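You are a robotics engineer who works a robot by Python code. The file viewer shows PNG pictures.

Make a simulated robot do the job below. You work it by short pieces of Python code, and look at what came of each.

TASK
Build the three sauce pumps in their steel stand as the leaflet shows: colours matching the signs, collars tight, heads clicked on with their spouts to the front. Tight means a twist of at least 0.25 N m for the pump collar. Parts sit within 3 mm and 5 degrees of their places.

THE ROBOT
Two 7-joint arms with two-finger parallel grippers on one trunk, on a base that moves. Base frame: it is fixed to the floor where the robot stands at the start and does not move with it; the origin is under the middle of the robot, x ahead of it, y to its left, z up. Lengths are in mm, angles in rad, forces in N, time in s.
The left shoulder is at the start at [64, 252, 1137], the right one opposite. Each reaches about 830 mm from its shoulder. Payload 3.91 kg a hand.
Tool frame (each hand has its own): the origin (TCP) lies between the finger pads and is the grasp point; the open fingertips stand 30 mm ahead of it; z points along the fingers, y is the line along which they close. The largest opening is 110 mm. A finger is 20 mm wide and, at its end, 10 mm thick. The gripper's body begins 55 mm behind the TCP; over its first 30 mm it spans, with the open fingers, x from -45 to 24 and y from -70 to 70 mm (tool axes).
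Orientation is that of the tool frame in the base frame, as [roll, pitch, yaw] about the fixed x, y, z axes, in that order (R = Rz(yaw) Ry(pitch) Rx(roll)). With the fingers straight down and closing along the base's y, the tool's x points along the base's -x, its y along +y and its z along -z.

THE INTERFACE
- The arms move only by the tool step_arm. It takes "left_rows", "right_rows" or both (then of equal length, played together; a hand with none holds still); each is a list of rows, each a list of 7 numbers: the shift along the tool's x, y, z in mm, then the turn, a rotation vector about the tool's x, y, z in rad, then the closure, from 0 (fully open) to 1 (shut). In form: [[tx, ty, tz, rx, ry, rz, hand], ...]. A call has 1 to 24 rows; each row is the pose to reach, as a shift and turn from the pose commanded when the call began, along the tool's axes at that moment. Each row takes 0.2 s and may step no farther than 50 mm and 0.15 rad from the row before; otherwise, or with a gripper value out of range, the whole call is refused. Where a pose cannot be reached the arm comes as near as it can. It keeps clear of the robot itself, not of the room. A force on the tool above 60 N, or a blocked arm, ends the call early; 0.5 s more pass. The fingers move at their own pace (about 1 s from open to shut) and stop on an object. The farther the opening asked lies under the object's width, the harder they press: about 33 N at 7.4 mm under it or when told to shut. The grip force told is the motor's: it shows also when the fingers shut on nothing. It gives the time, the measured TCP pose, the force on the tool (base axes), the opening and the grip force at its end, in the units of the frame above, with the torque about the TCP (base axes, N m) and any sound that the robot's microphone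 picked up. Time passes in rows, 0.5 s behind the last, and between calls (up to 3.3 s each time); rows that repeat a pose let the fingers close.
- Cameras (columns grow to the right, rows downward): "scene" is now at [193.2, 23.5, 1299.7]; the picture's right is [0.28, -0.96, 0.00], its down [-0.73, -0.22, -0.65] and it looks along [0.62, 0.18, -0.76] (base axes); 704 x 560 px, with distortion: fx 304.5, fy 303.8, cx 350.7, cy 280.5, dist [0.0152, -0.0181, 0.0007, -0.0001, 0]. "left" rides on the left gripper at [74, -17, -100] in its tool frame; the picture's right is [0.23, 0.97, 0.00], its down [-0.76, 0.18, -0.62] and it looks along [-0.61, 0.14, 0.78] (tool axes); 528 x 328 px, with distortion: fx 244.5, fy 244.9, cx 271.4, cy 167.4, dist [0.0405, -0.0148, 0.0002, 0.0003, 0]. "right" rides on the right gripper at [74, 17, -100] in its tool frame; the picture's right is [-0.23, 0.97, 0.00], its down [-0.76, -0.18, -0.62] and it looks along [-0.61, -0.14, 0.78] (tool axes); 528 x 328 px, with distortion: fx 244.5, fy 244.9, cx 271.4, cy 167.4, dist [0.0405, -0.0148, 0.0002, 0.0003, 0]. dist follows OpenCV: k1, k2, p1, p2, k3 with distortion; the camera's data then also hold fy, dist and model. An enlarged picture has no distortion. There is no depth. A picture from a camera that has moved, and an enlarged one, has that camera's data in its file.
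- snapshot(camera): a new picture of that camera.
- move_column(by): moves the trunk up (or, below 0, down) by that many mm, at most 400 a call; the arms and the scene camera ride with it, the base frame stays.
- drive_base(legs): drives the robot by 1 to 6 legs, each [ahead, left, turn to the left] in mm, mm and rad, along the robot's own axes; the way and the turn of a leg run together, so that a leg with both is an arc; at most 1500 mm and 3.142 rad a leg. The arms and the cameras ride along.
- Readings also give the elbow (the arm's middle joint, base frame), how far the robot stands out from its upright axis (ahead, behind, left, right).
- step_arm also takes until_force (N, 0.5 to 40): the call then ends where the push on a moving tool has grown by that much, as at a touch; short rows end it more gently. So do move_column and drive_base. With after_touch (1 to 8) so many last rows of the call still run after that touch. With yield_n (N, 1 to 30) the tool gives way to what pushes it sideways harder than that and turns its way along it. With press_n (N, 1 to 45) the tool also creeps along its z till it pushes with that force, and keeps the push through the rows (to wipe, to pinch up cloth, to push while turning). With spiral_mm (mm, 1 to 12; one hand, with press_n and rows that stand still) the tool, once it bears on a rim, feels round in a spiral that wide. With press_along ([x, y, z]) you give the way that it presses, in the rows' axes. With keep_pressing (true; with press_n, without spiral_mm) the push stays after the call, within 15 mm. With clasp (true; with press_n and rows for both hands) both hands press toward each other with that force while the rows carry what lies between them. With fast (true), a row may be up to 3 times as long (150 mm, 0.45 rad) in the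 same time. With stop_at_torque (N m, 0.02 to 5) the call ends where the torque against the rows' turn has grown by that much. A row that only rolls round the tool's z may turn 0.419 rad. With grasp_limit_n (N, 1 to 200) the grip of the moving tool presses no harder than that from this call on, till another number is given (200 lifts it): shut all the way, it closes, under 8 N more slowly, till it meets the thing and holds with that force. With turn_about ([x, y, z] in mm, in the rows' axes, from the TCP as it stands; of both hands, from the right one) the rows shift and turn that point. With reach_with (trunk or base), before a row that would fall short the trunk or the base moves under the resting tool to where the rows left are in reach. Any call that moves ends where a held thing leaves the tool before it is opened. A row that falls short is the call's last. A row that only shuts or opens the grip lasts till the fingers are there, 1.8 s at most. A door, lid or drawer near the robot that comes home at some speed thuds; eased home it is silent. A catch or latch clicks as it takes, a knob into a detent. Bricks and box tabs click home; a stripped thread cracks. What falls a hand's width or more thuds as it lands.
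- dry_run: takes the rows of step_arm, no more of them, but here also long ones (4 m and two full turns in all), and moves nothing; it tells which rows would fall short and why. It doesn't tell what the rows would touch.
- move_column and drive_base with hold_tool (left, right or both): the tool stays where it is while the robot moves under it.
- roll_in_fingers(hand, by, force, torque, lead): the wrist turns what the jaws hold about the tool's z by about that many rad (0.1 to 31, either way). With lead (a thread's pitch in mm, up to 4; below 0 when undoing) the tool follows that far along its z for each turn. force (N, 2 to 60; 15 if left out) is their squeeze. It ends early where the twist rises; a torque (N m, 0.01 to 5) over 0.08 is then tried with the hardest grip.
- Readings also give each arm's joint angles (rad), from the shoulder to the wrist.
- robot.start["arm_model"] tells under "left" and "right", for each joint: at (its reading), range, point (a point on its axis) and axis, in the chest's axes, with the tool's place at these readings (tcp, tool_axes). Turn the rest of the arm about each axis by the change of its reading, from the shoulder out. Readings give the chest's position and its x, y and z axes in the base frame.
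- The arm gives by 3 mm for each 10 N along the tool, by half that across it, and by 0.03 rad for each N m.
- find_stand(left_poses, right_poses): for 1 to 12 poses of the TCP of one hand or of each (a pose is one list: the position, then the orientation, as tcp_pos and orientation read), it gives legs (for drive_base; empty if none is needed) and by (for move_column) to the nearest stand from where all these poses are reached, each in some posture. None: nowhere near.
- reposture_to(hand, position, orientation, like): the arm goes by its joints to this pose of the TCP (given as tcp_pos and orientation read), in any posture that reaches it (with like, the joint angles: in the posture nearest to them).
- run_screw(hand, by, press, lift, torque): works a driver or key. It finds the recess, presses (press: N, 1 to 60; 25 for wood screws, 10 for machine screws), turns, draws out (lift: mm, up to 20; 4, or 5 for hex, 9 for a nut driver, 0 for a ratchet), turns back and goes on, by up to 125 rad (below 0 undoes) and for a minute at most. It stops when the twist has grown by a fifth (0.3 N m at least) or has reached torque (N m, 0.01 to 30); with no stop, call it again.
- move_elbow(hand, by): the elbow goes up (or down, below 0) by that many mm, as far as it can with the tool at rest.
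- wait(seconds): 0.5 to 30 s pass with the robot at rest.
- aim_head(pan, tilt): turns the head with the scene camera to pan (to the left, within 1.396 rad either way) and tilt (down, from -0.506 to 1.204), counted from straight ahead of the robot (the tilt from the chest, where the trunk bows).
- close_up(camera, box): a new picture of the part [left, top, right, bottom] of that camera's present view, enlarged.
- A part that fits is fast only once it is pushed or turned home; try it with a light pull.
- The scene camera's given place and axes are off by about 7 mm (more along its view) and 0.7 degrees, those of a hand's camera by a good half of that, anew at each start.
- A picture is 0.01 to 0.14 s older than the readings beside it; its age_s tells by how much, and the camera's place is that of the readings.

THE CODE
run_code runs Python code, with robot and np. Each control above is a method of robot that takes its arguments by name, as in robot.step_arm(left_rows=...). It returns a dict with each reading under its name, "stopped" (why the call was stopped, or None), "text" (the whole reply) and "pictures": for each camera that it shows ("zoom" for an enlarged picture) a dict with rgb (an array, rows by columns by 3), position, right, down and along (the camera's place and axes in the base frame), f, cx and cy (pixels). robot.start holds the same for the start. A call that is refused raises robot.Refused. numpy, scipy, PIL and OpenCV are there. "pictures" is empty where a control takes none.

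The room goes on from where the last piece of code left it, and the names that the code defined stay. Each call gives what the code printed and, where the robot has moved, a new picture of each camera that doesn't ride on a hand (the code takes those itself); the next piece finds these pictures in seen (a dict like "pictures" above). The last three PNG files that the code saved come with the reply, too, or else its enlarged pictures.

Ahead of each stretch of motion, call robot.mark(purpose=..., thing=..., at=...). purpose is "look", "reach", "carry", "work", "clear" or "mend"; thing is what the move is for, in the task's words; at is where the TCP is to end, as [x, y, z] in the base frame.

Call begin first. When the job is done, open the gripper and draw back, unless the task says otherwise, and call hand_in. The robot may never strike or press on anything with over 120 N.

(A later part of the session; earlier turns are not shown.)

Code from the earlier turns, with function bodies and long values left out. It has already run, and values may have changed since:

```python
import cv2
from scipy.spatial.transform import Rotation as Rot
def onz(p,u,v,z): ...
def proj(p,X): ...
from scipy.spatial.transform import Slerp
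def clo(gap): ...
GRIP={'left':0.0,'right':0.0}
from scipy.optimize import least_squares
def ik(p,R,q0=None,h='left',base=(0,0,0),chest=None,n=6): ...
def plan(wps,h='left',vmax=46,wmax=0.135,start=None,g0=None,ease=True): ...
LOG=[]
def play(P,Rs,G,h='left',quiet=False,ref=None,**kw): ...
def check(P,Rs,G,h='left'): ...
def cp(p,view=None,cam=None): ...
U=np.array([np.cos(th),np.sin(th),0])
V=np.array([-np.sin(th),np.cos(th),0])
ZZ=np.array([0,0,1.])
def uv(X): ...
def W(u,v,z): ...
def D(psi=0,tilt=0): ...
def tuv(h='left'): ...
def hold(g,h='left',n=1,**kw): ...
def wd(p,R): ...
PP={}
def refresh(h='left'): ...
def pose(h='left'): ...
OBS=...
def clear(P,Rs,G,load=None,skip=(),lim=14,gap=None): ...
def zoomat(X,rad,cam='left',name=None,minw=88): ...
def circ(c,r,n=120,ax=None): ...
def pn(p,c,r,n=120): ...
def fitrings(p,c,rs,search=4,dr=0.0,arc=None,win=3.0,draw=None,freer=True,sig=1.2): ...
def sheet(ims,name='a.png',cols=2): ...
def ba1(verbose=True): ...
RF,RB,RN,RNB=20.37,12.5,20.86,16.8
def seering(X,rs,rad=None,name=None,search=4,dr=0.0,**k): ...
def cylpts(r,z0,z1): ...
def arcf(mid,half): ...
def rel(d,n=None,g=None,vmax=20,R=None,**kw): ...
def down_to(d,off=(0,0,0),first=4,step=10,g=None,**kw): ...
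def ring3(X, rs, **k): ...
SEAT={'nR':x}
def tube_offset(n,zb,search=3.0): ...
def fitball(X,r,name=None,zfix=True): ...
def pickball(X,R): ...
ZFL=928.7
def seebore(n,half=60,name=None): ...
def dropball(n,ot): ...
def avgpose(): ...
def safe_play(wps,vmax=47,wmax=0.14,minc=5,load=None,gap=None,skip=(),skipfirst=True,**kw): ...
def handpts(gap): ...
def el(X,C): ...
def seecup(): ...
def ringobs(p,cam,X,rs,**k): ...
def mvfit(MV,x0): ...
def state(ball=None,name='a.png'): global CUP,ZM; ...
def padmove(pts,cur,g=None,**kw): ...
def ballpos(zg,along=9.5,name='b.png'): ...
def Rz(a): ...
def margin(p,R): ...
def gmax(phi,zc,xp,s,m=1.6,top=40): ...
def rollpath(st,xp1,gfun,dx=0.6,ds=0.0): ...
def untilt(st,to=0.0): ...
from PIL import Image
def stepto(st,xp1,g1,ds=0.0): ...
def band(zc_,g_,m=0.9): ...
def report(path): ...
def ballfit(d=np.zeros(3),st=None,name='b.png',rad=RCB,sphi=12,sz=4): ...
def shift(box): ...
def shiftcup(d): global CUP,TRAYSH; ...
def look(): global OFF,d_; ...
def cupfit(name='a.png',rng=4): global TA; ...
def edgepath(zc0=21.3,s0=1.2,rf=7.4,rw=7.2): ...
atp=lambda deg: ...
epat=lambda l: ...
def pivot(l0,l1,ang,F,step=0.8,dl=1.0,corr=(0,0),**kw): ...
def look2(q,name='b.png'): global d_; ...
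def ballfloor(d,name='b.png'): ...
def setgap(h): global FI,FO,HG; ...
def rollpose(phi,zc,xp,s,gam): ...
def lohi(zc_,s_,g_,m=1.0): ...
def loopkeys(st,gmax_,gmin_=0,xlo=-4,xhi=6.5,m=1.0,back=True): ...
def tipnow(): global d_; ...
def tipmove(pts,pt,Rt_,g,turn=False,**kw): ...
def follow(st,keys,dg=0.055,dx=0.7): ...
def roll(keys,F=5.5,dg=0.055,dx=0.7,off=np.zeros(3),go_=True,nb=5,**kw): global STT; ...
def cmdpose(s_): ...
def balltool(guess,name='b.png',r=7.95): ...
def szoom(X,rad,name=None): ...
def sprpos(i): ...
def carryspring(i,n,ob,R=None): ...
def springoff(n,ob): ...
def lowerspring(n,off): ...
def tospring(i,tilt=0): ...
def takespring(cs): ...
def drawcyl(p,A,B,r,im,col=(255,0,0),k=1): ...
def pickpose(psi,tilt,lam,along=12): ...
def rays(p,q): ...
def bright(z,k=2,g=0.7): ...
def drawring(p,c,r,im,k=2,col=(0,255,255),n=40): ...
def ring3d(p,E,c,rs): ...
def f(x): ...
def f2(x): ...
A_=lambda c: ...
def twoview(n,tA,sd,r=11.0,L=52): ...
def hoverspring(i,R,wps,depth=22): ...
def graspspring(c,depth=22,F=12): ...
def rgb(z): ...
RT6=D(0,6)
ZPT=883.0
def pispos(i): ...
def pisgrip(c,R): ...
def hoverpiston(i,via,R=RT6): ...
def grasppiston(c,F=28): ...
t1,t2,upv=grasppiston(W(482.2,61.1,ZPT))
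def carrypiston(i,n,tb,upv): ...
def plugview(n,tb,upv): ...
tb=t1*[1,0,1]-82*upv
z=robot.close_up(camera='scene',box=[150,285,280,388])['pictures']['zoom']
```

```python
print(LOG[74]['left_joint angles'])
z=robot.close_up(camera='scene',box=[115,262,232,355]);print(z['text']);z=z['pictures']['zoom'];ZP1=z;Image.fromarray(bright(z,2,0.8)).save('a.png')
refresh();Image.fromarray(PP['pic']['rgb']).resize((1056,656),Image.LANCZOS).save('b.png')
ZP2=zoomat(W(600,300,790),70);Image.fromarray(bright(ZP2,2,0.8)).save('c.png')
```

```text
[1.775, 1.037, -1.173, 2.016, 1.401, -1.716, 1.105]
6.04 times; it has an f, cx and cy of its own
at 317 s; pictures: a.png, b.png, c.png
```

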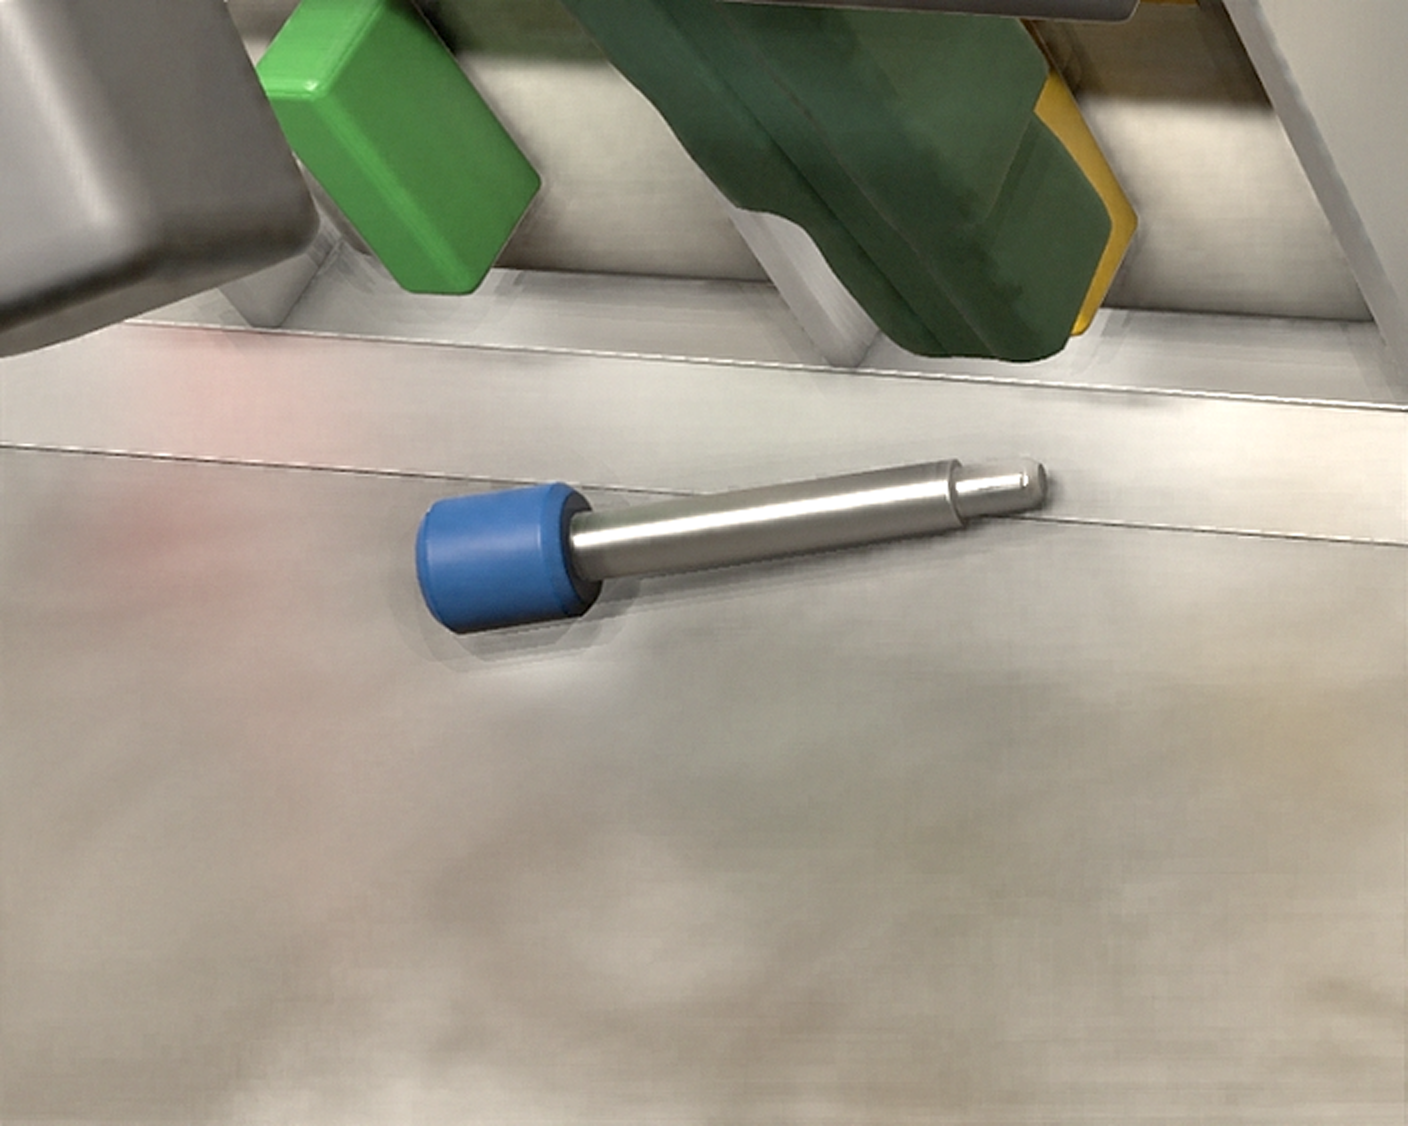

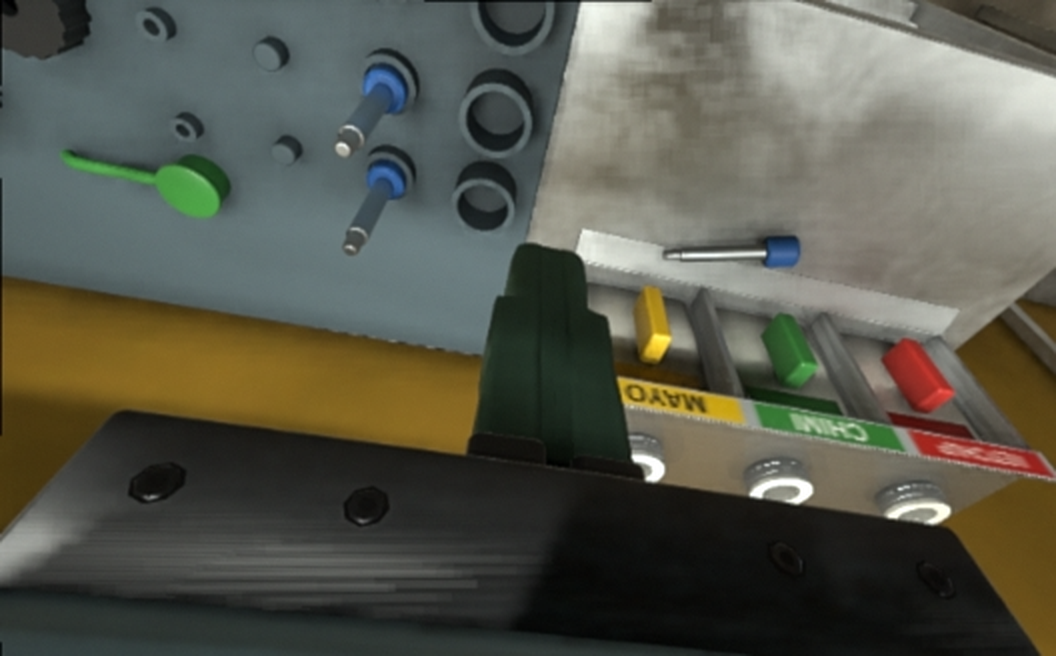

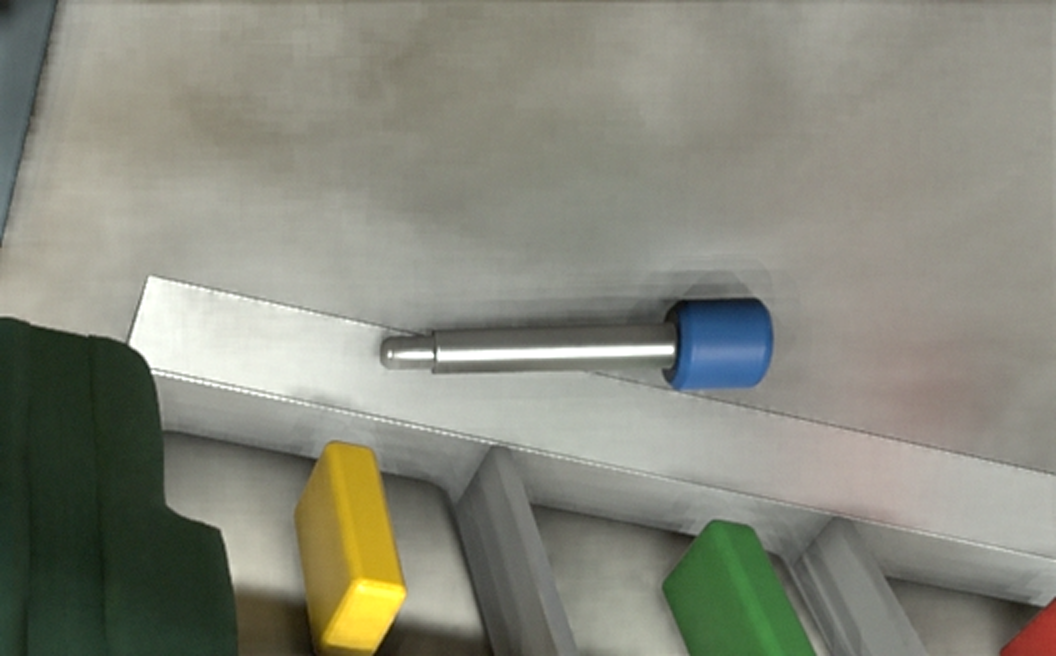

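```python
ps=cp(ZP1,cam='scene');ph=cp(ZP2,cam='left')
def tri2(a,b):
    o1,d1=rays(ps,np.array([a])/2-.25);o2,d2=rays(ph,np.array([b])/2-.25);d1,d2=d1[0],d2[0]
    t=np.linalg.lstsq(np.c_[d1,-d2],o2-o1,rcond=None)[0];A,B=o1+t[0]*d1,o2+t[1]*d2;return (A+B)/2,np.linalg.norm(A-B)
for n,a,b,zg in (('tip',(1040,484),(383,353),785.5),('shoulder',(955,492),(436,352),786.5),('plug top',(583,548),(675,346),791.5),('plug bottom',(437,570),(765,343),793)):
    X,e=tri2(a,b);print(n,uv(X),round(e,1),uv(onz(ps,a[0]/2,a[1]/2,zg)),uv(onz(ph,b[0]/2,b[1]/2,zg)))
print('ramp foot',uv(onz(ph,149/2,276/2,780.3)),uv(onz(ph,1050/2,474/2,780.3)),uv(onz(ps,10/2,447/2,780.3)),uv(onz(ps,1400/2,544/2,780.3)))
```

```text
tip [619.6 268.4 783.2] 1.4 [617.2 266.8 785.5] [619.1 267.7 785.5]
shoulder [614.9 281.  785.5] 0.7 [613.7 280.2 786.5] [614.8 280.7 786.5]
plug top [603.  346.6 777.3] 0.2 [593.9 335.3 791.5] [595.  337.6 791.5]
plug bottom [594.6 367.3 780.4] 0.2 [586.6 356.6 793. ] [587.8 358.4 793. ]
ramp foot [614.3 201.2 780.3] [615.5 472.6 780.3] [614.2 455.6 780.3] [613.1 202.5 780.3]
at 317 s; pictures: none, as the robot has not moved
```

```python
OBS.pop('handles',None)
for k,v_ in enumerate((256.5,364.8,473)): OBS['handle%d'%k]=('b',622,640,v_-9,v_+9,815,885)
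OBS['table']=('b',444,780,-312,548,760,780)
PT=W(618,267,785.4);PB=W(587.2,357.5,792.9);pa=(PB-PT)/np.linalg.norm(PB-PT)
def rodframe(a,lam,rho):
    y=np.cross(-ZZ,a);y/=np.linalg.norm(y);z=np.cross(a,y);R=np.c_[a,y,z]
    return Rot.from_rotvec(a*np.radians(rho)).as_matrix()@R@Rot.from_euler('y',np.radians(lam)).as_matrix()
R1_=rodframe(pa,0,-21);print(uv(R1_[:,2]*100),uv(R1_[:,1]*100),uv(rodframe(pa,45,0)[:,2]*100))
g1=PT+48*pa-R1_@[0,-1.0,26.8]
def lowest(p_,R_,gap):
    h=gap/2;pts=np.array([[x_,s*y_,z_] for x_ in(-10,10) for s in(-1,1) for y_,z_ in((h,30),(h+5,30),(h+8.5,28.5),(h+10,25))]);return ((p_+pts@R_.T)[:,2].min()-780).round(1)
print(uv(g1),lowest(g1,R1_,18),lowest(g1,R1_,11),ik(g1,R1_),wd(g1,R1_))
hv=g1-26*R1_[:,2]
wps=[(W(520,235,950),D(-35,5),clo(12)),(hv-45*R1_[:,2],R1_,clo(20)),(hv,R1_,None)]
P,Rs,G=plan(wps,vmax=42,wmax=0.14);print(len(P),clear(P,Rs,G,lim=25),check(P,Rs,G))
P2,Rs2,G2=plan(wps+[(g1,R1_,None)],vmax=42,wmax=0.14);print(clear(P2,Rs2,G2,lim=12))
```

```text
[ 31.6  18.5 -93.1] [89.3 27.4 35.7] [-24.5  72.  -65. ]
[595.  307.6 814.5] 0.7 2.0 (array([ 1.49,  1.33, -1.47,  1.98,  0.88, -1.2 , -0.25]), 0.0, array([ 240.,  523., 1099.])) 395
12 ({('body', 'sign'): (6.0, 11), ('finger', 'stand'): (20.7, 11), ('body', 'stand'): (10.0, 11), ('body', 'handle0'): (21.3, 11), ('finger', 'table'): (22.8, 11)}, 'wrist dist', 311, 378) every row is in reach
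({('body', 'sign'): (4.9, 12), ('body', 'stand'): (1.8, 12), ('finger', 'table'): (-1.4, 12), ('body', 'handle0'): (11.1, 12)}, 'wrist dist', 311, 395)
at 317 s; pictures: scene
```

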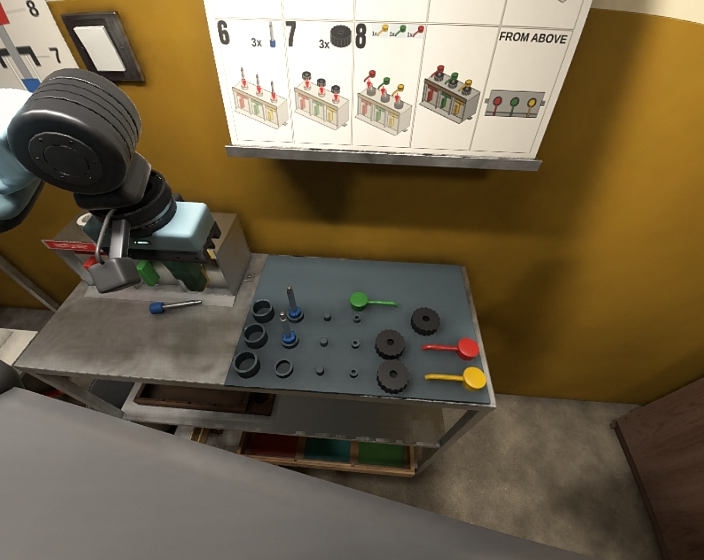

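```python
R1_=rodframe(pa,0,-24);g1=PT+50*pa-R1_@[0,-0.8,27.6];print(lowest(g1,R1_,17),lowest(g1,R1_,11))
hv=g1-17*R1_[:,2]-2*U
wps=[(W(510,240,945),D(-35,5),clo(10)),(hv-40*R1_[:,2]-22*U,R1_,clo(17)),(hv,R1_,None)]
robot.mark(purpose='mend',thing='piston',at=g1.round().tolist())
safe_play(wps,vmax=42,minc=6,grasp_limit_n=200)
def drawpiston(p,T,a,im,k=2):
    drawcyl(p,T+13.5*a,T+73*a,5.7,im,k=k);drawcyl(p,T+74.5*a,T+94*a,12,im,k=k);drawcyl(p,T+1.5*a,T+13.5*a,4.5,im,k=k)
z=zoomat(PT+55*pa,45);ph=cp(z,cam='left');ZH=z;im=bright(z,2);drawpiston(ph,PT,pa,im);Image.fromarray(im).save('a.png');print(tuv(),uv(hv))
zs,ps=szoom(W(630,300,880),70);Image.fromarray(bright(zs,1.5)).save('b.png')
```

```text
1.1 2.4
({('finger', 'table'): (14.6, 12), ('body', 'sign'): (12.6, 12)}, 'wrist dist', 308, 372) 13
t 320.2 stop None pos [522.5, 402.0, 830.0] ori [2.722, -0.073, 2.071] F [0.6, 1.4, 0.7] T [0.01, -0.01, -0.02] gap 17.0 gf 0.1
   q [1.887, 1.367, -1.909, 2.072, 0.846, -1.155, -0.141] elbow [234.8, 528.2, 1126.1]
   >> left joints allow a turn about the tool's z of: [2.967, -3.142]
[585.  307.8 829.7] [584.5 305.5 830.3]
at 320 s; pictures: scene, a.png, b.png
```

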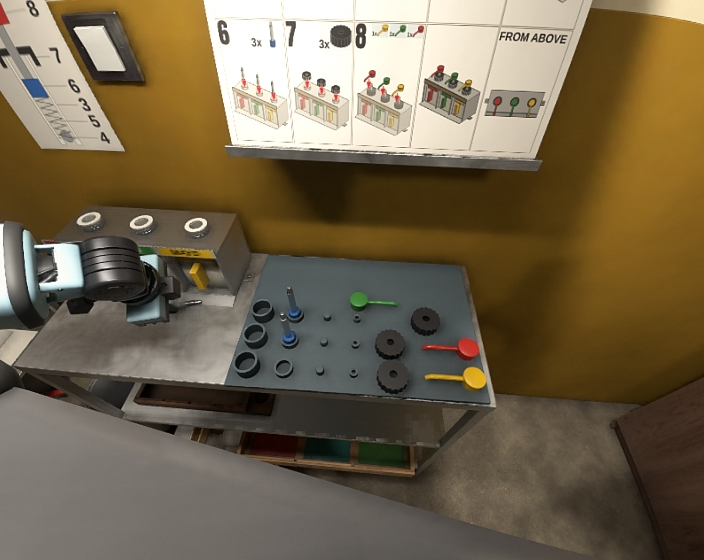

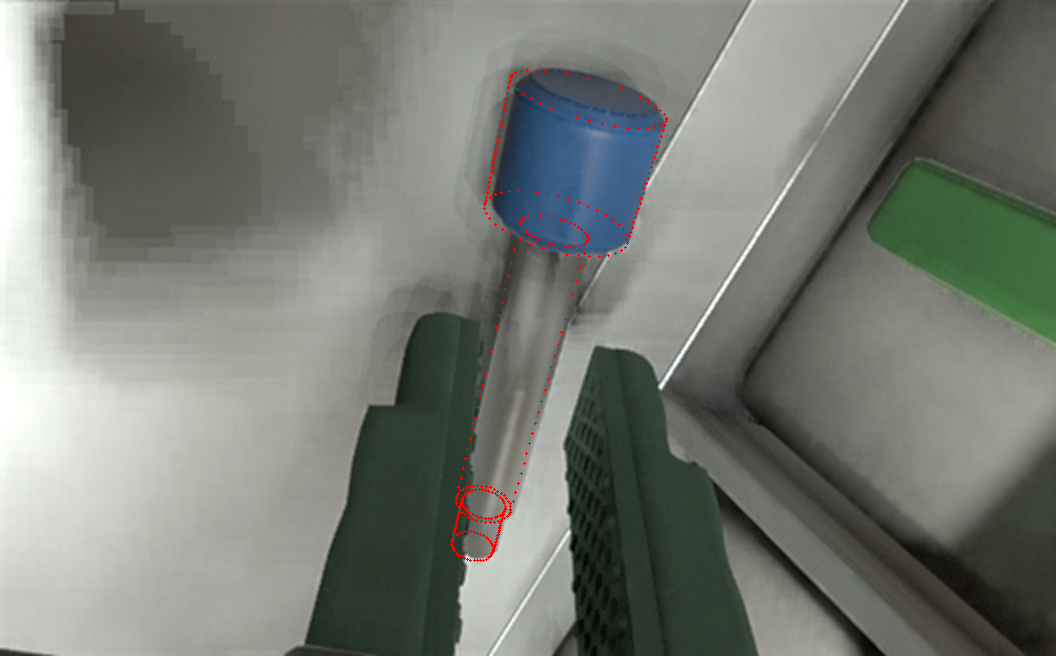

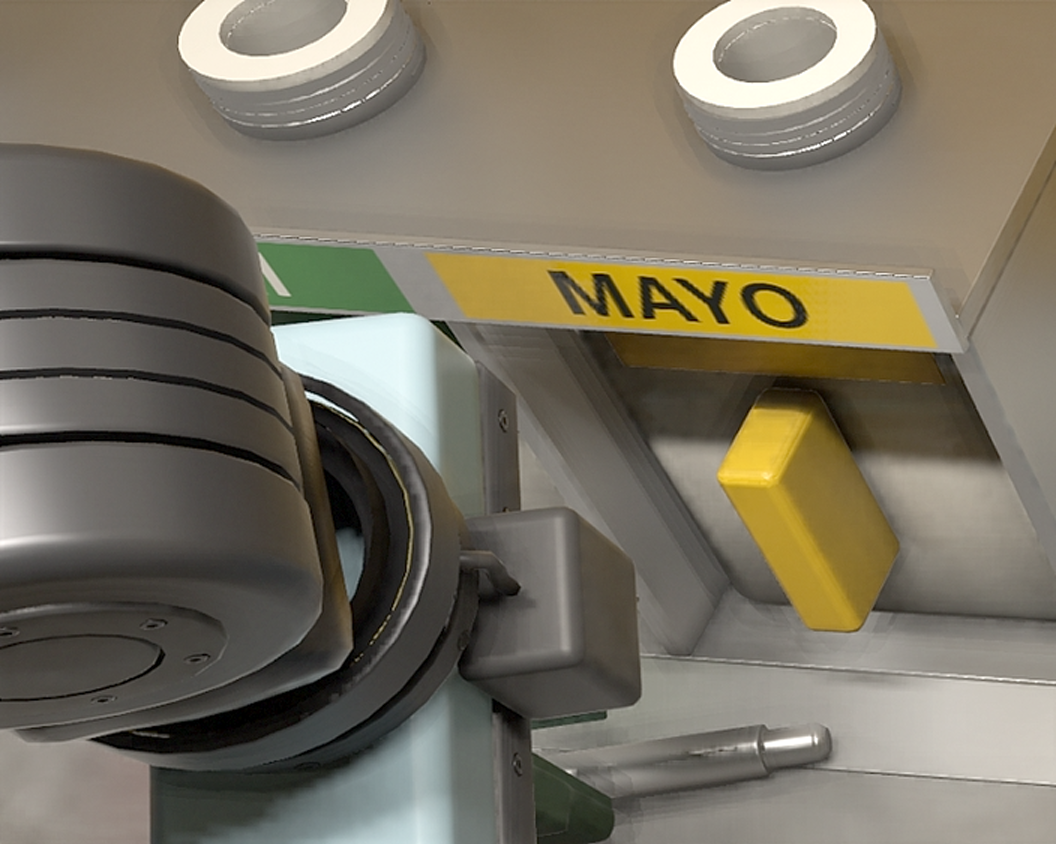

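```python
ref=pose();P=np.array([g1-11*R1_[:,2],g1-6*R1_[:,2],g1-2*R1_[:,2],g1]);G=np.full(4,GRIP['left']);Rs=np.array([R1_]*4)
print(clear(P,Rs,G,gap=17,lim=8))
r=play(P,Rs,G,ref=ref,until_force=3)
z=zoomat(PT+55*pa,45);ph=cp(z,cam='left');im=bright(z,2);drawpiston(ph,PT,pa,im);Image.fromarray(im).save('a.png')
p0,R0=pose();print(R0.T@(PT+50*pa-p0))
```

```text
({('finger', 'table'): (-0.8, 3), ('body', 'stand'): (7.7, 3)}, 'wrist dist', 378, 386)
t 321.9 stop stopped in row 4 (left hand): the force on the tool changed by as much as was asked; the commanded pose now lies on the row's line, as far along as the tool got pos [530.0, 404.1, 815.8] ori [2.724, -0.078, 2.075] F [0.4, -0.1, 0.9] T [-0.05, 0.0, 0.01] gap 16.9 gf 0.1
   q [1.988, 1.326, -2.042, 2.032, 0.848, -1.115, -0.112] elbow [248.9, 525.4, 1128.5]
   >> left joints allow a turn about the tool's z of: [2.967, -3.142] | stopped in row 4 (left hand): the force on the tool changed by as much as was asked; the commanded pose now lies on the row's line, as far along as the tool got
[ 1.95483523  0.05762295 27.79185565]
at 322 s; pictures: scene, a.png
```

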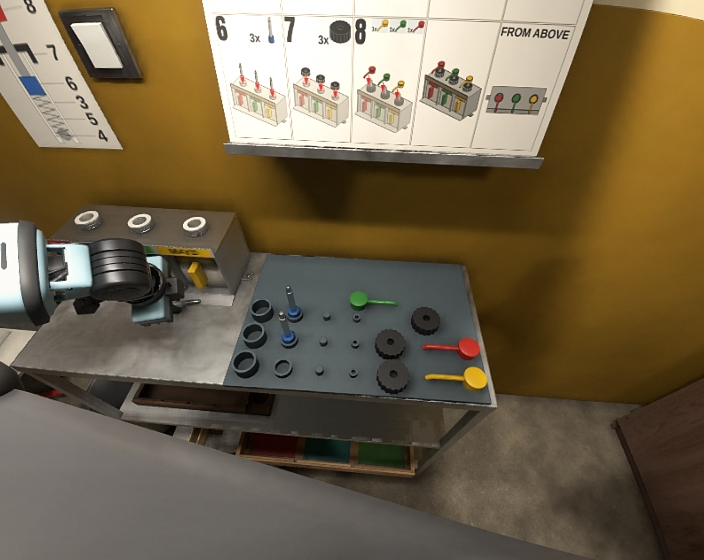

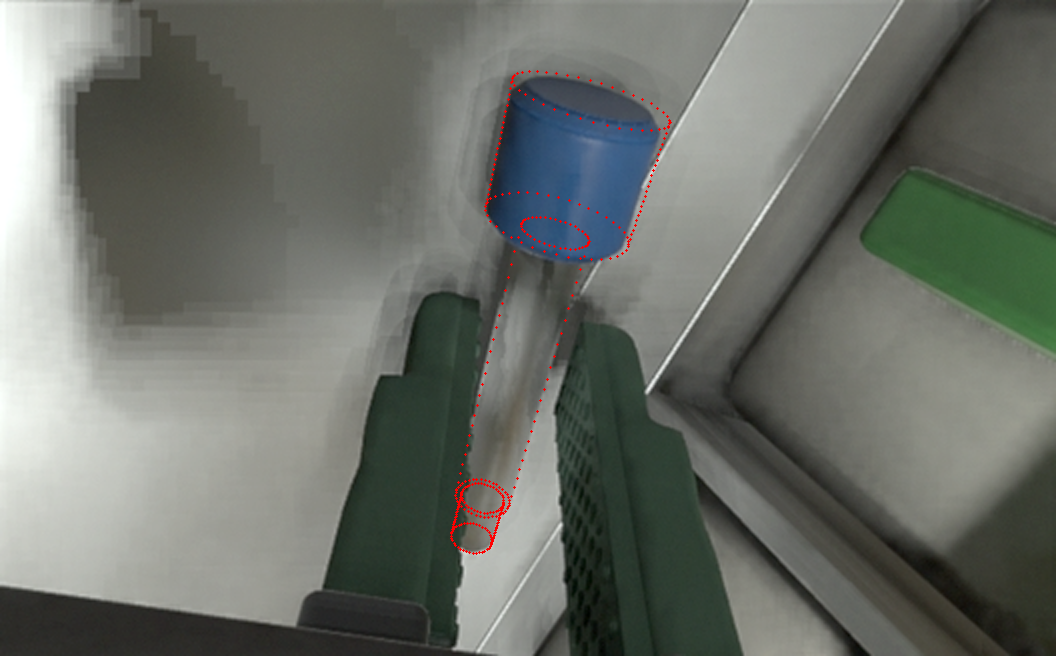

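```python
r=hold(clo(7.5),n=2);assert 9.5<r['left_finger_gap']<12
p0,R0=pose();K=PT+50*pa-0.6*ZZ;kt=(R0.T@(K-p0))*[1,0,1];ac=np.cross(pa,ZZ);ac/=np.linalg.norm(ac);print(kt,uv(ac*100))
P=[];Rs=[]
for s,rho,dz in ((2,0,1.0),(8,0,1.6),(18,3,1.6),(30,9,1.4),(42,16,1.0),(52,22,0.5),(57,24,0.1)):
    R=Rot.from_rotvec(pa*np.radians(rho)).as_matrix()@R0;P.append(p0+R0@kt-s*ac+dz*ZZ-R@kt);Rs.append(R)
P=np.array(P);Rs=np.array(Rs);G=np.full(len(P),GRIP['left']);print(clear(P,Rs,G,gap=11,lim=12),check(P,Rs,G),uv(Rs[-1][:,2]*100))
robot.mark(purpose='mend',thing='piston',at=P[-1].round().tolist())
r=play(P,Rs,G)
p1,R1=pose();PT2=p1+R1@(R0.T@(PT-0.6*ZZ-p0));pa2=R1@R0.T@pa;print(uv(PT2),uv(PT2+95.5*pa2))
z=zoomat(PT2+55*pa2,45);ph=cp(z,cam='left');im=bright(z,2);drawpiston(ph,PT2,pa2,im);Image.fromarray(im).save('a.png')
```

```text
t 322.7 stop None pos [529.9, 404.1, 815.8] ori [2.724, -0.08, 2.075] F [0.1, -0.1, -0.2] T [0.03, 0.02, 0.01] gap 10.5 gf 16.4
   q [1.988, 1.326, -2.042, 2.032, 0.848, -1.115, -0.112] elbow [248.9, 525.4, 1128.5]
   >> left joints allow a turn about the tool's z of: [2.967, -3.142]
[ 1.83283865 -0.         28.4482808 ] [94.7 32.2 -0. ]
({('finger', 'table'): (0.5, 0), ('body', 'stand'): (8.5, 0), ('body', 'sign'): (11.5, 0)}, 'wrist dist', 376, 409) every row is in reach [ -2.7   7.4 -99.7]
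t 324.6 stop None pos [489.7, 383.8, 818.5] ori [-3.137, -0.079, 2.072] F [0.2, 0.6, 0.3] T [-0.02, -0.01, 0.0] gap 10.5 gf 16.1
   q [2.007, 1.306, -1.984, 1.941, 1.372, -1.248, -0.387] elbow [260.1, 521.5, 1129.5]
   >> left joints allow a turn about the tool's z of: [2.618, -3.316]
[564.1 249.1 785.6] [533.6 339.3 793. ]
at 325 s; pictures: scene, a.png
```

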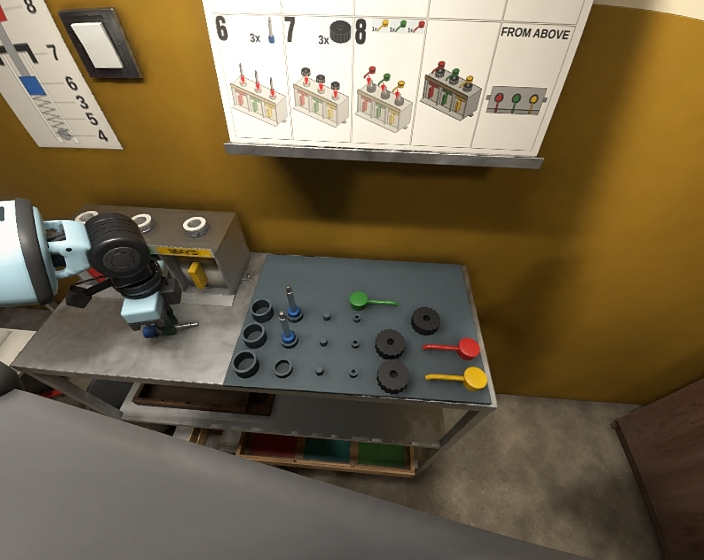

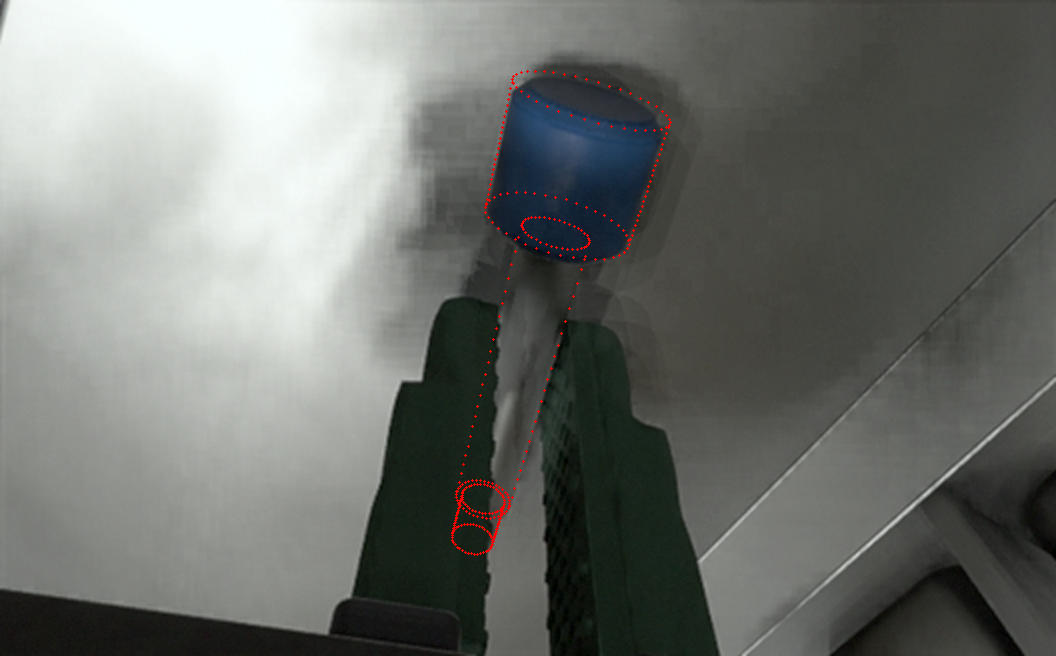

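```python
def regrip_path(yaw,lam=45,d=42):
    p1,R1=pose();K=p1+R1@kt;Ry=Rz(np.radians(yaw));P=[];Rs=[];G=[]
    n=max(1,int(np.ceil(abs(yaw)/7)))
    for i in range(1,n+1):
        R=Rz(np.radians(yaw)*i/n)@R1;P.append(K+(0.6 if i<n else -0.5)*ZZ-R@kt);Rs.append(R);G.append(GRIP['left'])
    a=Ry@pa2;T=K+Ry@(PT2-K)-0.8*ZZ;Rf=rodframe(a,lam,0);Rb=Rs[-1]
    P.append(P[-1]);Rs.append(Rb);G.append(clo(17))
    low0=P[-1]+Rb@[-10,0,30];low1=T+d*a;low1[2]=782.3
    m=7
    for i in range(1,m+1):
        f_=i/m;R=Slerp([0,1],Rot.from_matrix([Rb,Rf]))(f_).as_matrix();P.append(low0+(low1-low0)*f_-R@[-10,0,30]);Rs.append(R);G.append(clo(17))
    return np.array(P),np.array(Rs),np.array(G),T,a
for yaw in (0,-14):
    P,Rs,G,T3,a3=regrip_path(yaw);print(yaw,len(P),clear(P,Rs,G,gap=17,lim=20),check(P,Rs,G))
```

```text
0 9 ({('finger', 'table'): (2.3, 8), ('body', 'sign'): (5.0, 8), ('body', 'handle0'): (-2.2, 6), ('body', 'stand'): (-1.8, 8), ('wrist', 'sign'): (-0.6, 7), ('wrist', 'stand'): (2.8, 8)}, 'wrist dist', 409, 471) every row is in reach
-14 10 ({('finger', 'table'): (2.3, 9), ('body', 'handle0'): (12.3, 4)}, 'wrist dist', 402, 436) every row is in reach
at 325 s; pictures: scene
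```

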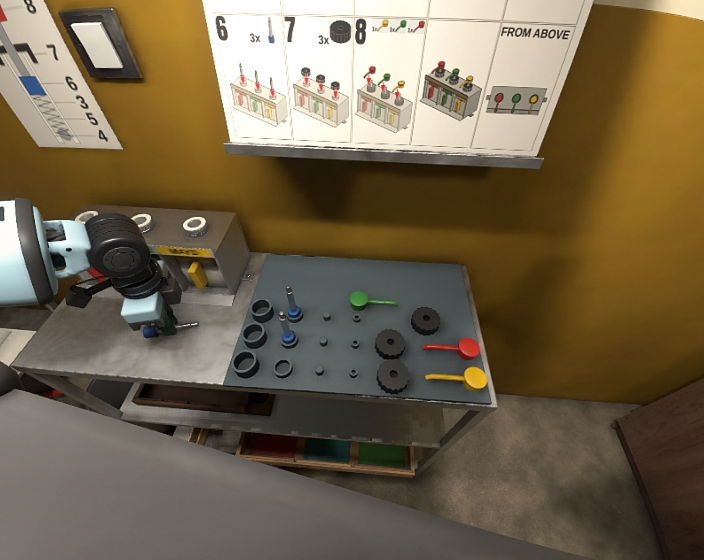

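```python
P,Rs,G,T3,a3=regrip_path(-16);print(clear(P,Rs,G,gap=17,lim=14))
robot.mark(purpose='mend',thing='piston',at=P[-1].round().tolist())
r=play(P,Rs,G)
T3[2]=784.6;a3[2]=0.079;a3/=np.linalg.norm(a3)
z=zoomat(T3+55*a3,45);ph=cp(z,cam='left');ZH=z;im=bright(z,2);drawpiston(ph,T3,a3,im);Image.fromarray(im).save('a.png')
p0,R0=pose();print('low corner',(p0+R0@[-10,0,30])[2]-780,(avgpose()[0]+R0@[-10,0,30])[2]-780,R0.T@(T3+42*a3-p0))
```

```text
({('finger', 'table'): (2.3, 10), ('body', 'handle0'): (13.8, 1)}, 'wrist dist', 400, 431)
t 327.4 stop None pos [493.2, 362.7, 810.7] ori [-3.135, -0.869, 1.784] F [0.0, 0.1, 0.0] T [0.0, 0.0, 0.02] gap 16.8 gf 0.1
   q [1.97, 0.815, -2.171, 1.848, 1.147, -1.82, -0.199] elbow [391.9, 434.2, 1113.3]
   >> left joints allow a turn about the tool's z of: [2.793, -3.316]
low corner 3.6407837551873854 3.6478892154603955 [-7.09160411e+00  2.60043765e-02  2.68178488e+01]
at 327 s; pictures: scene, a.png
```

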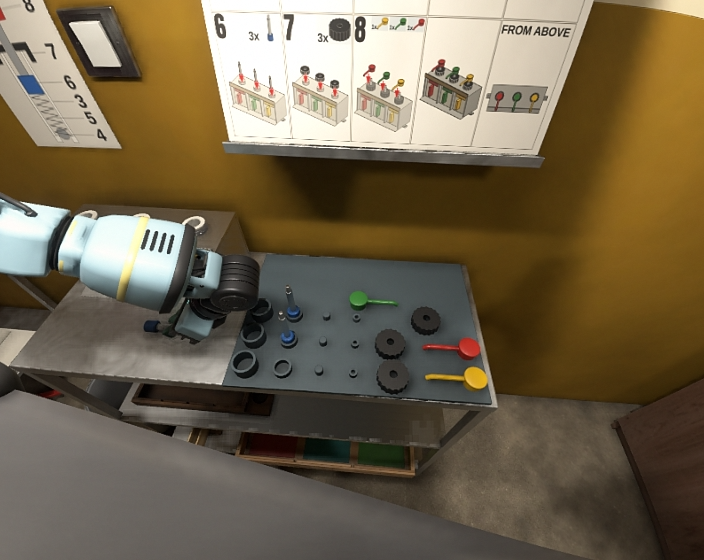

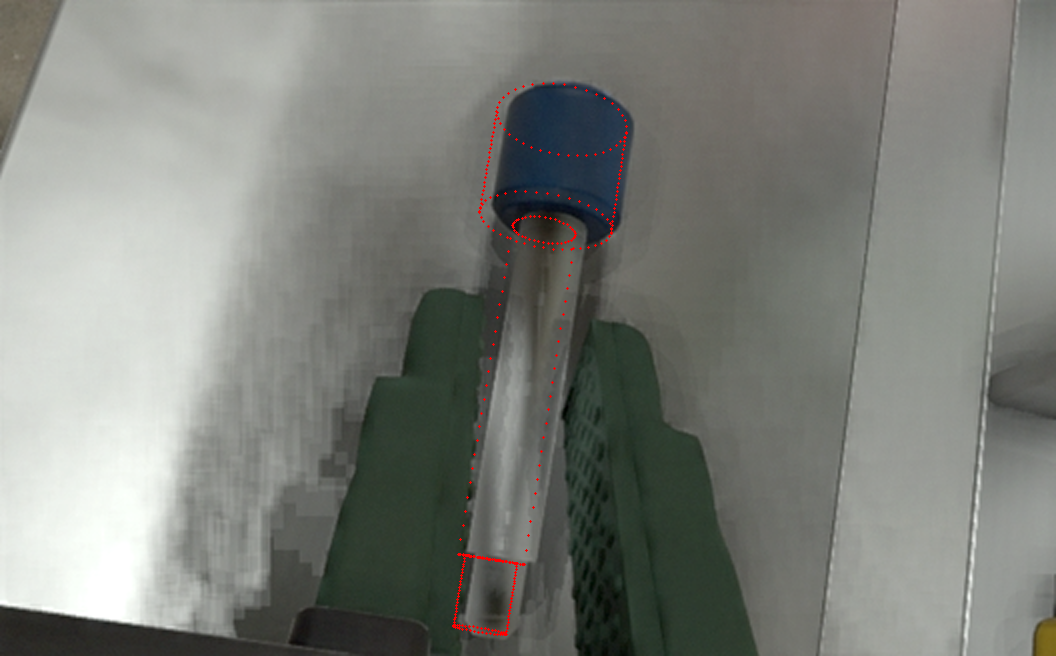

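```python
p0,R0=pose();q=p0+1.0*R0[:,1];P=np.array([q-k*ZZ for k in (1.5,2.8,3.8,4.8)])
r=play(P,np.array([R0]*4),np.full(4,GRIP['left']),until_force=2.5)
p0,R0=pose();r=play(np.array([p0+0.5*ZZ]*2),np.array([R0]*2),np.ones(2))
p0,R0=pose();print('low corner',(p0+R0@[-10,0,30])[2]-780);tT=(R0.T@(T3-p0))*[1,0,1];ta=R0.T@a3*[1,0,1];ta/=np.linalg.norm(ta);print(tT,ta)
z=zoomat(T3+55*a3,45);ph=cp(z,cam='left');im=bright(z,2);drawpiston(ph,p0+R0@tT,R0@ta,im);Image.fromarray(im).save('a.png')
```

```text
t 328.8 stop stopped in row 4 (left hand): the force on the tool changed by as much as was asked; the commanded pose now lies on the row's line, as far along as the tool got pos [495.0, 363.2, 806.4] ori [-3.138, -0.864, 1.786] F [-0.9, -0.7, 0.1] T [-0.01, -0.01, 0.0] gap 16.8 gf 0.1
   q [1.963, 0.815, -2.171, 1.84, 1.141, -1.812, -0.202] elbow [394.9, 430.6, 1110.2]
   >> left joints allow a turn about the tool's z of: [2.793, -3.316] | stopped in row 4 (left hand): the force on the tool changed by as much as was asked; the commanded pose now lies on the row's line, as far along as the tool got
t 329.6 stop None pos [495.2, 363.3, 806.5] ori [-3.135, -0.863, 1.794] F [-0.6, 0.0, 0.8] T [0.0, 0.0, 0.02] gap 10.8 gf 32.8
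   q [1.963, 0.813, -2.169, 1.834, 1.147, -1.813, -0.201] elbow [389.8, 433.0, 1110.9]
   >> left joints allow a turn about the tool's z of: [2.793, -3.316]
low corner -0.08475783795461211
[-34.23265256  -0.          -5.76614966] [0.70552824 0.         0.7086818 ]
at 330 s; pictures: scene, a.png
```

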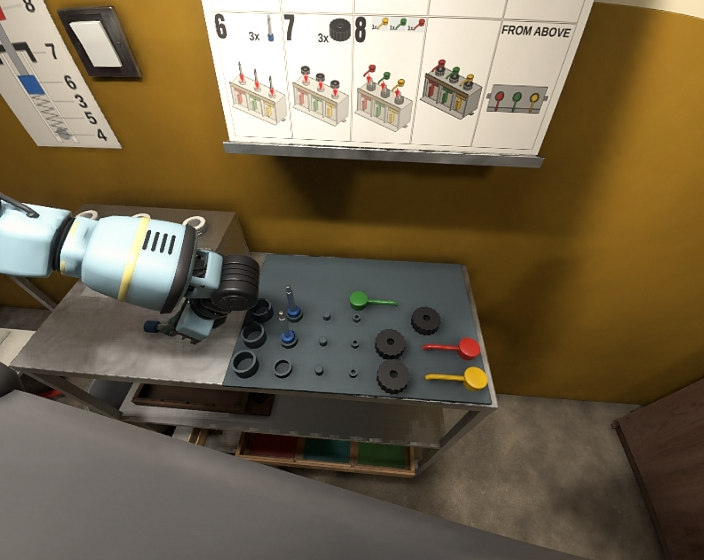

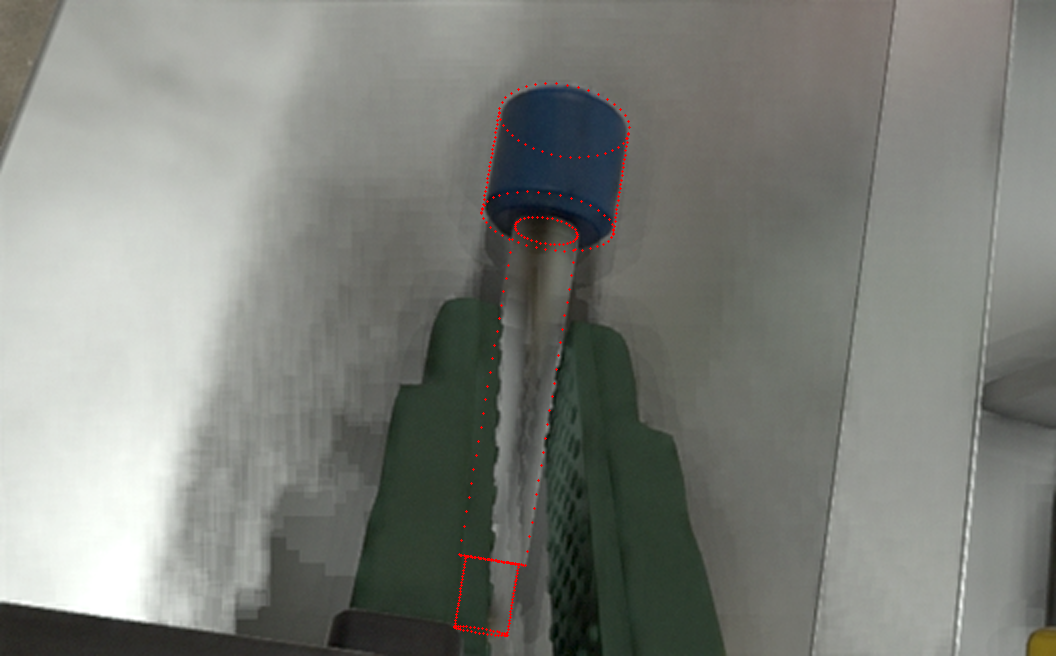

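```python
tb=tT+95.5*ta;upv=-ta;tl=np.degrees(np.arctan2(ta[0],ta[2]));RP=D(0,tl);n='nR'
tg=SEAT[n]*[1,1,0]+(ZFL+7)*ZZ-RP@tb;ut,vt,zt=uv(tg);u0,v0,z0=tuv()
e1=np.array([0,1.,0]);e2=np.cross(upv,e1);ld=np.vstack([circ(tb+upv*k,12 if k<23 else 6,14,(e1,e2)) for k in (0,10,22,35,50,75,95)])
wps=[(W(u0-1,v0,z0+22),None,None),(W(u0-12,v0+20,880),D(-70,-30),None),(W(545,385,965),D(-30,10),None),(W(ut-50,vt-15,zt+22),D(-3,tl-4),None),(W(ut-8,vt-2,zt+9),RP,None),(tg,RP,None)]
P,Rs,G=plan(wps,vmax=28,wmax=0.125);print(len(P),clear(P,Rs,G,load=ld,gap=11,lim=25),check(P,Rs,G))
robot.mark(purpose='carry',thing='piston',at=tg.round().tolist())
r=safe_play(wps,vmax=28,wmax=0.125,load=ld,gap=11,minc=4,skip=('table',));assert not r['stopped']
def plugview(n,tb,upv):
    p1,R1=pose();XA=p1+R1@tb;a=R1@upv;N_=SEAT[n]*[1,1,0]+ZFL*ZZ
    z=zoomat(XA+4*ZZ,26);ph=cp(z,cam='left');zs,ps=szoom(XA+5*ZZ,30)
    az=lambda p:np.degrees(np.arctan2((p['position']-N_)@V,(p['position']-N_)@U))
    ch,_,Eh,rh=fitrings(ph,N_,[RF,RB],search=3,arc=[arcf(az(ph),110),arcf(az(ph),60)],freer=False);ch=ring3d(ph,Eh,ch,[RF,RB])
    cs_,_,Es,rs_=fitrings(ps,N_,[RF,RB],search=3,arc=[arcf(az(ps),110),arcf(az(ps),70)],freer=False)
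    # the blue plug's outline in both views
    obs=[]
    for z_,p_,c0 in ((z,ph,ch),(zs,ps,cs_)):
        im=cv2.GaussianBlur(z_['rgb'].astype(np.float32),(0,0),0.8);bl=(im[...,2]-im[...,0])/(im.sum(2)+20)
        m=(bl>0.5*np.percentile(bl[bl>0.08],60)).astype(np.uint8);m=cv2.morphologyEx(m,cv2.MORPH_OPEN,np.ones((5,5),np.uint8))
        nl,lab,st_,cen=cv2.connectedComponentsWithStats(m);q=proj(p_,XA+10*a)[0];k=max(range(1,nl),key=lambda i:st_[i,4]/(1+np.linalg.norm(cen[i]-q)/30)**2)
        cn=max(cv2.findContours((lab==k).astype(np.uint8),cv2.RETR_EXTERNAL,cv2.CHAIN_APPROX_NONE)[0],key=len)[:,0].astype(float);obs.append((p_,c0,cn[::2]))
    prof=[(0,10.6),(1.6,RPL),(21.0,RPL),(22.6,10.6)]
    def hull(p_,c0,x):
        ax=ZZ+x[3]*U+x[4]*V;ax=ax/np.linalg.norm(ax);e1=np.cross(ax,U);e1/=np.linalg.norm(e1);e2=np.cross(ax,e1);B=c0+x[0]*U+x[1]*V+x[2]*ZZ
        q=np.vstack([proj(p_,circ(B+h_*ax,r_+x[5],96,(e1,e2))) for h_,r_ in prof]);from scipy.spatial import ConvexHull
        return ConvexHull(q).equations
    def f(x):
        res=[]
        for p_,c0,cn in obs:
            eq=hull(p_,c0,x);sc=np.linalg.norm(XA-p_['position'])/p_['f'];res.append(((cn@eq[:,:2].T+eq[:,2]).max(1)+0.5)*sc)
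        return np.r_[np.concatenate(res),(x[3]-a@U)*10,(x[4]-a@V)*30]
    x0=np.r_[uv(XA-ch),a@U,a@V,0];s_=least_squares(f,x0,loss='soft_l1',f_scale=0.3);s_=least_squares(f,s_.x,loss='cauchy',f_scale=0.12);x=s_.x
    print('plug - bore: predicted',x0[:3].round(1),'seen',x[:3].round(2),'lean deg',np.degrees(x[3:5]).round(1),'dr',x[5].round(2),'fit',np.median(abs(s_.fun)).round(2),'rings',round(rh,2),round(rs_,2))
    ax=ZZ+x[3]*U+x[4]*V;o=x[0]*U+x[1]*V+x[2]*ZZ;ims=[]
    for z_,(p_,c0,cn),k in ((z,obs[0],2),(zs,obs[1],4)):
        im=bright(z_,k);drawcyl(p_,c0+o+1.6*ax,c0+o+21*ax,RPL+x[5],im,k=k);drawring(p_,c0,RB,im,k=k);drawring(p_,c0,RF,im,k=k)
        for a_,b_ in cn: cv2.circle(im,(int(a_*k+(k-1)/2),int(b_*k+(k-1)/2)),0,(0,255,0),-1)
        c_=(proj(p_,XA+6*ZZ)[0]*k).astype(int);ims.append(im[max(0,c_[1]-328):c_[1]+328,max(0,c_[0]-360):c_[0]+360])
    sheet(ims);return o,ax/np.linalg.norm(ax),ch
RPL=11.9
o,ax,ch=plugview('nR',tb,upv)
```

```text
22 ({('finger', 'table'): (4.9, 0), ('body', 'sign'): (18.2, 3), ('body', 'handle0'): (13.7, 0), ('load', 'table'): (3.7, 0), ('body', 'stand'): (23.5, 2), ('load', 'sign'): (20.9, 17), ('load', 'neck2'): (5.7, 21), ('load', 'stand'): (21.7, 21)}, 'wrist dist', 390, 470) every row is in reach
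({('body', 'handle0'): (13.7, 0), ('load', 'neck2'): (5.7, 21)}, 'wrist dist', 390, 470) 22
t 334.5 stop None pos [588.0, 582.4, 1004.0] ori [3.142, 0.786, -2.974] F [-0.3, -0.1, -0.3] T [-0.02, -0.01, -0.03] gap 10.8 gf 33.0
   q [2.246, 1.658, -1.777, 1.695, 1.356, -0.815, 0.281] elbow [146.5, 542.7, 1135.4]
   >> left joints allow a turn about the tool's z of: [3.142, -2.618]
plug - bore: predicted [ 0.2 -1.6  7.1] seen [-1.62 -1.9   8.92] lean deg [1.6 0.1] dr -0.75 fit 0.17 rings 0.05 0.09
at 334 s; pictures: scene, a.png
```

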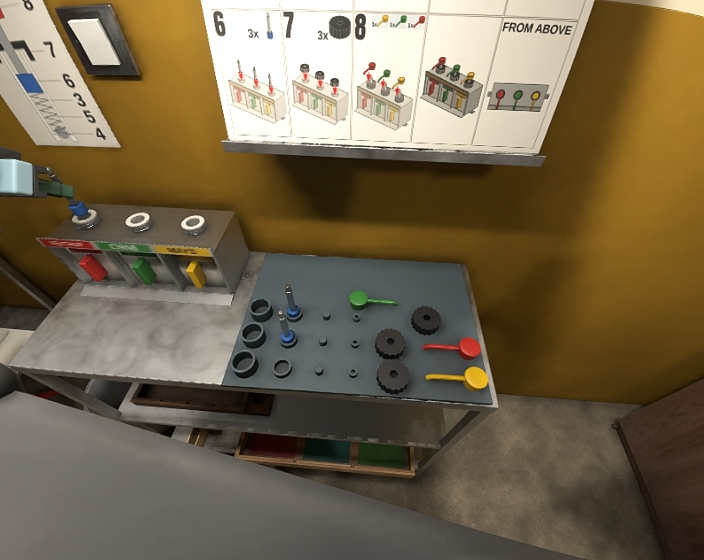

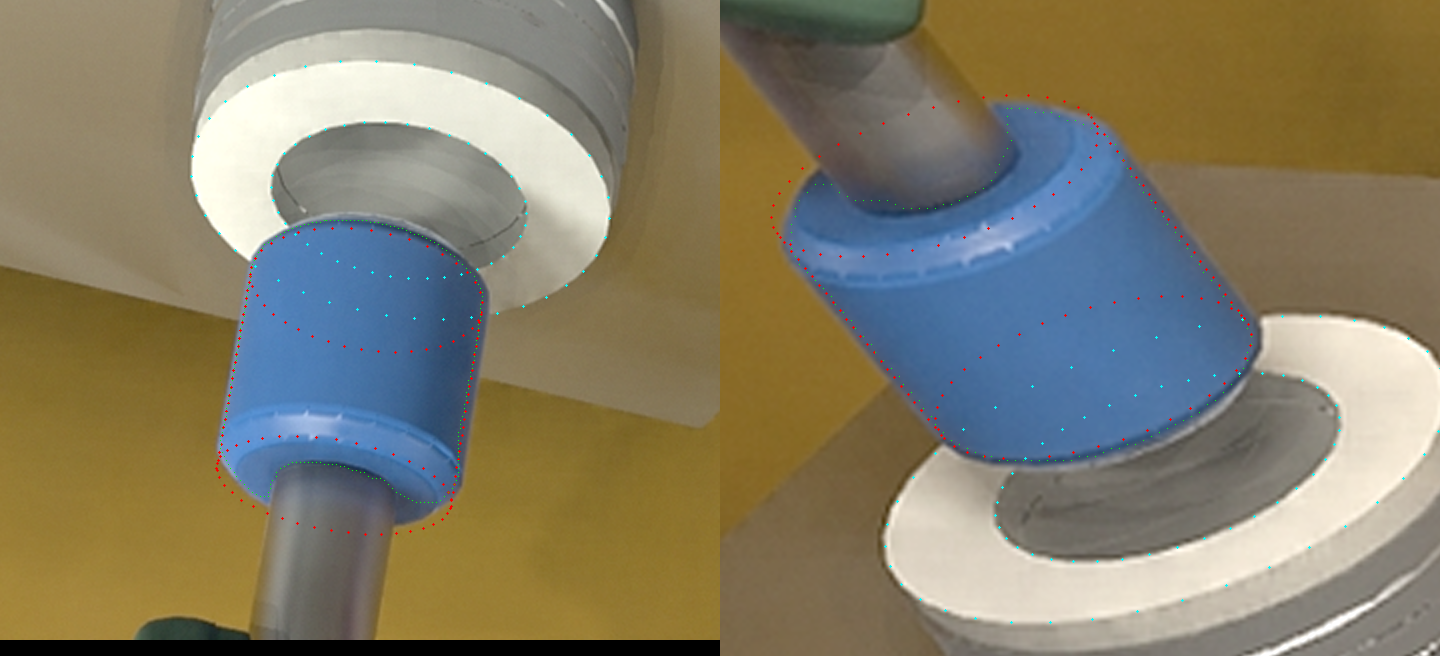

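```python
def lowerpiston(off,hz,dmax=None,uf=5):
    p0,R0=pose();low=min((p0+R0@np.array([s,0,30.]))[2] for s in(-10,10))-ZFL;d=low-3 if dmax is None else min(dmax,low-3)
    q=p0-off*[1,1,0];ds=np.r_[hz*0.4,hz-1.5,hz+1.5,np.arange(hz+5.5,d-1,5),d]
    P=np.array([q-x_*ZZ for x_ in ds]);robot.mark(purpose='carry',thing='piston',at=P[-1].round().tolist())
    r=play(P,np.array([R0]*len(P)),np.ones(len(P)),until_force=uf);print('sank',round(p0[2]-pose()[0][2]-hz,1),'of',round(d-hz,1));return r
r=lowerpiston(W(-1.2,-1.9,0),7.8)
```

```text
t 336.9 stop None pos [589.5, 586.2, 960.8] ori [3.142, 0.786, -2.974] F [0.0, -0.2, -0.4] T [0.0, -0.01, 0.0] gap 10.8 gf 33.0
   q [2.166, 1.646, -1.833, 1.672, 1.328, -0.679, 0.309] elbow [150.6, 540.9, 1133.1]
   >> left joints allow a turn about the tool's z of: [3.316, -2.618]
sank 34.8 of 35.8
at 337 s; pictures: scene
```

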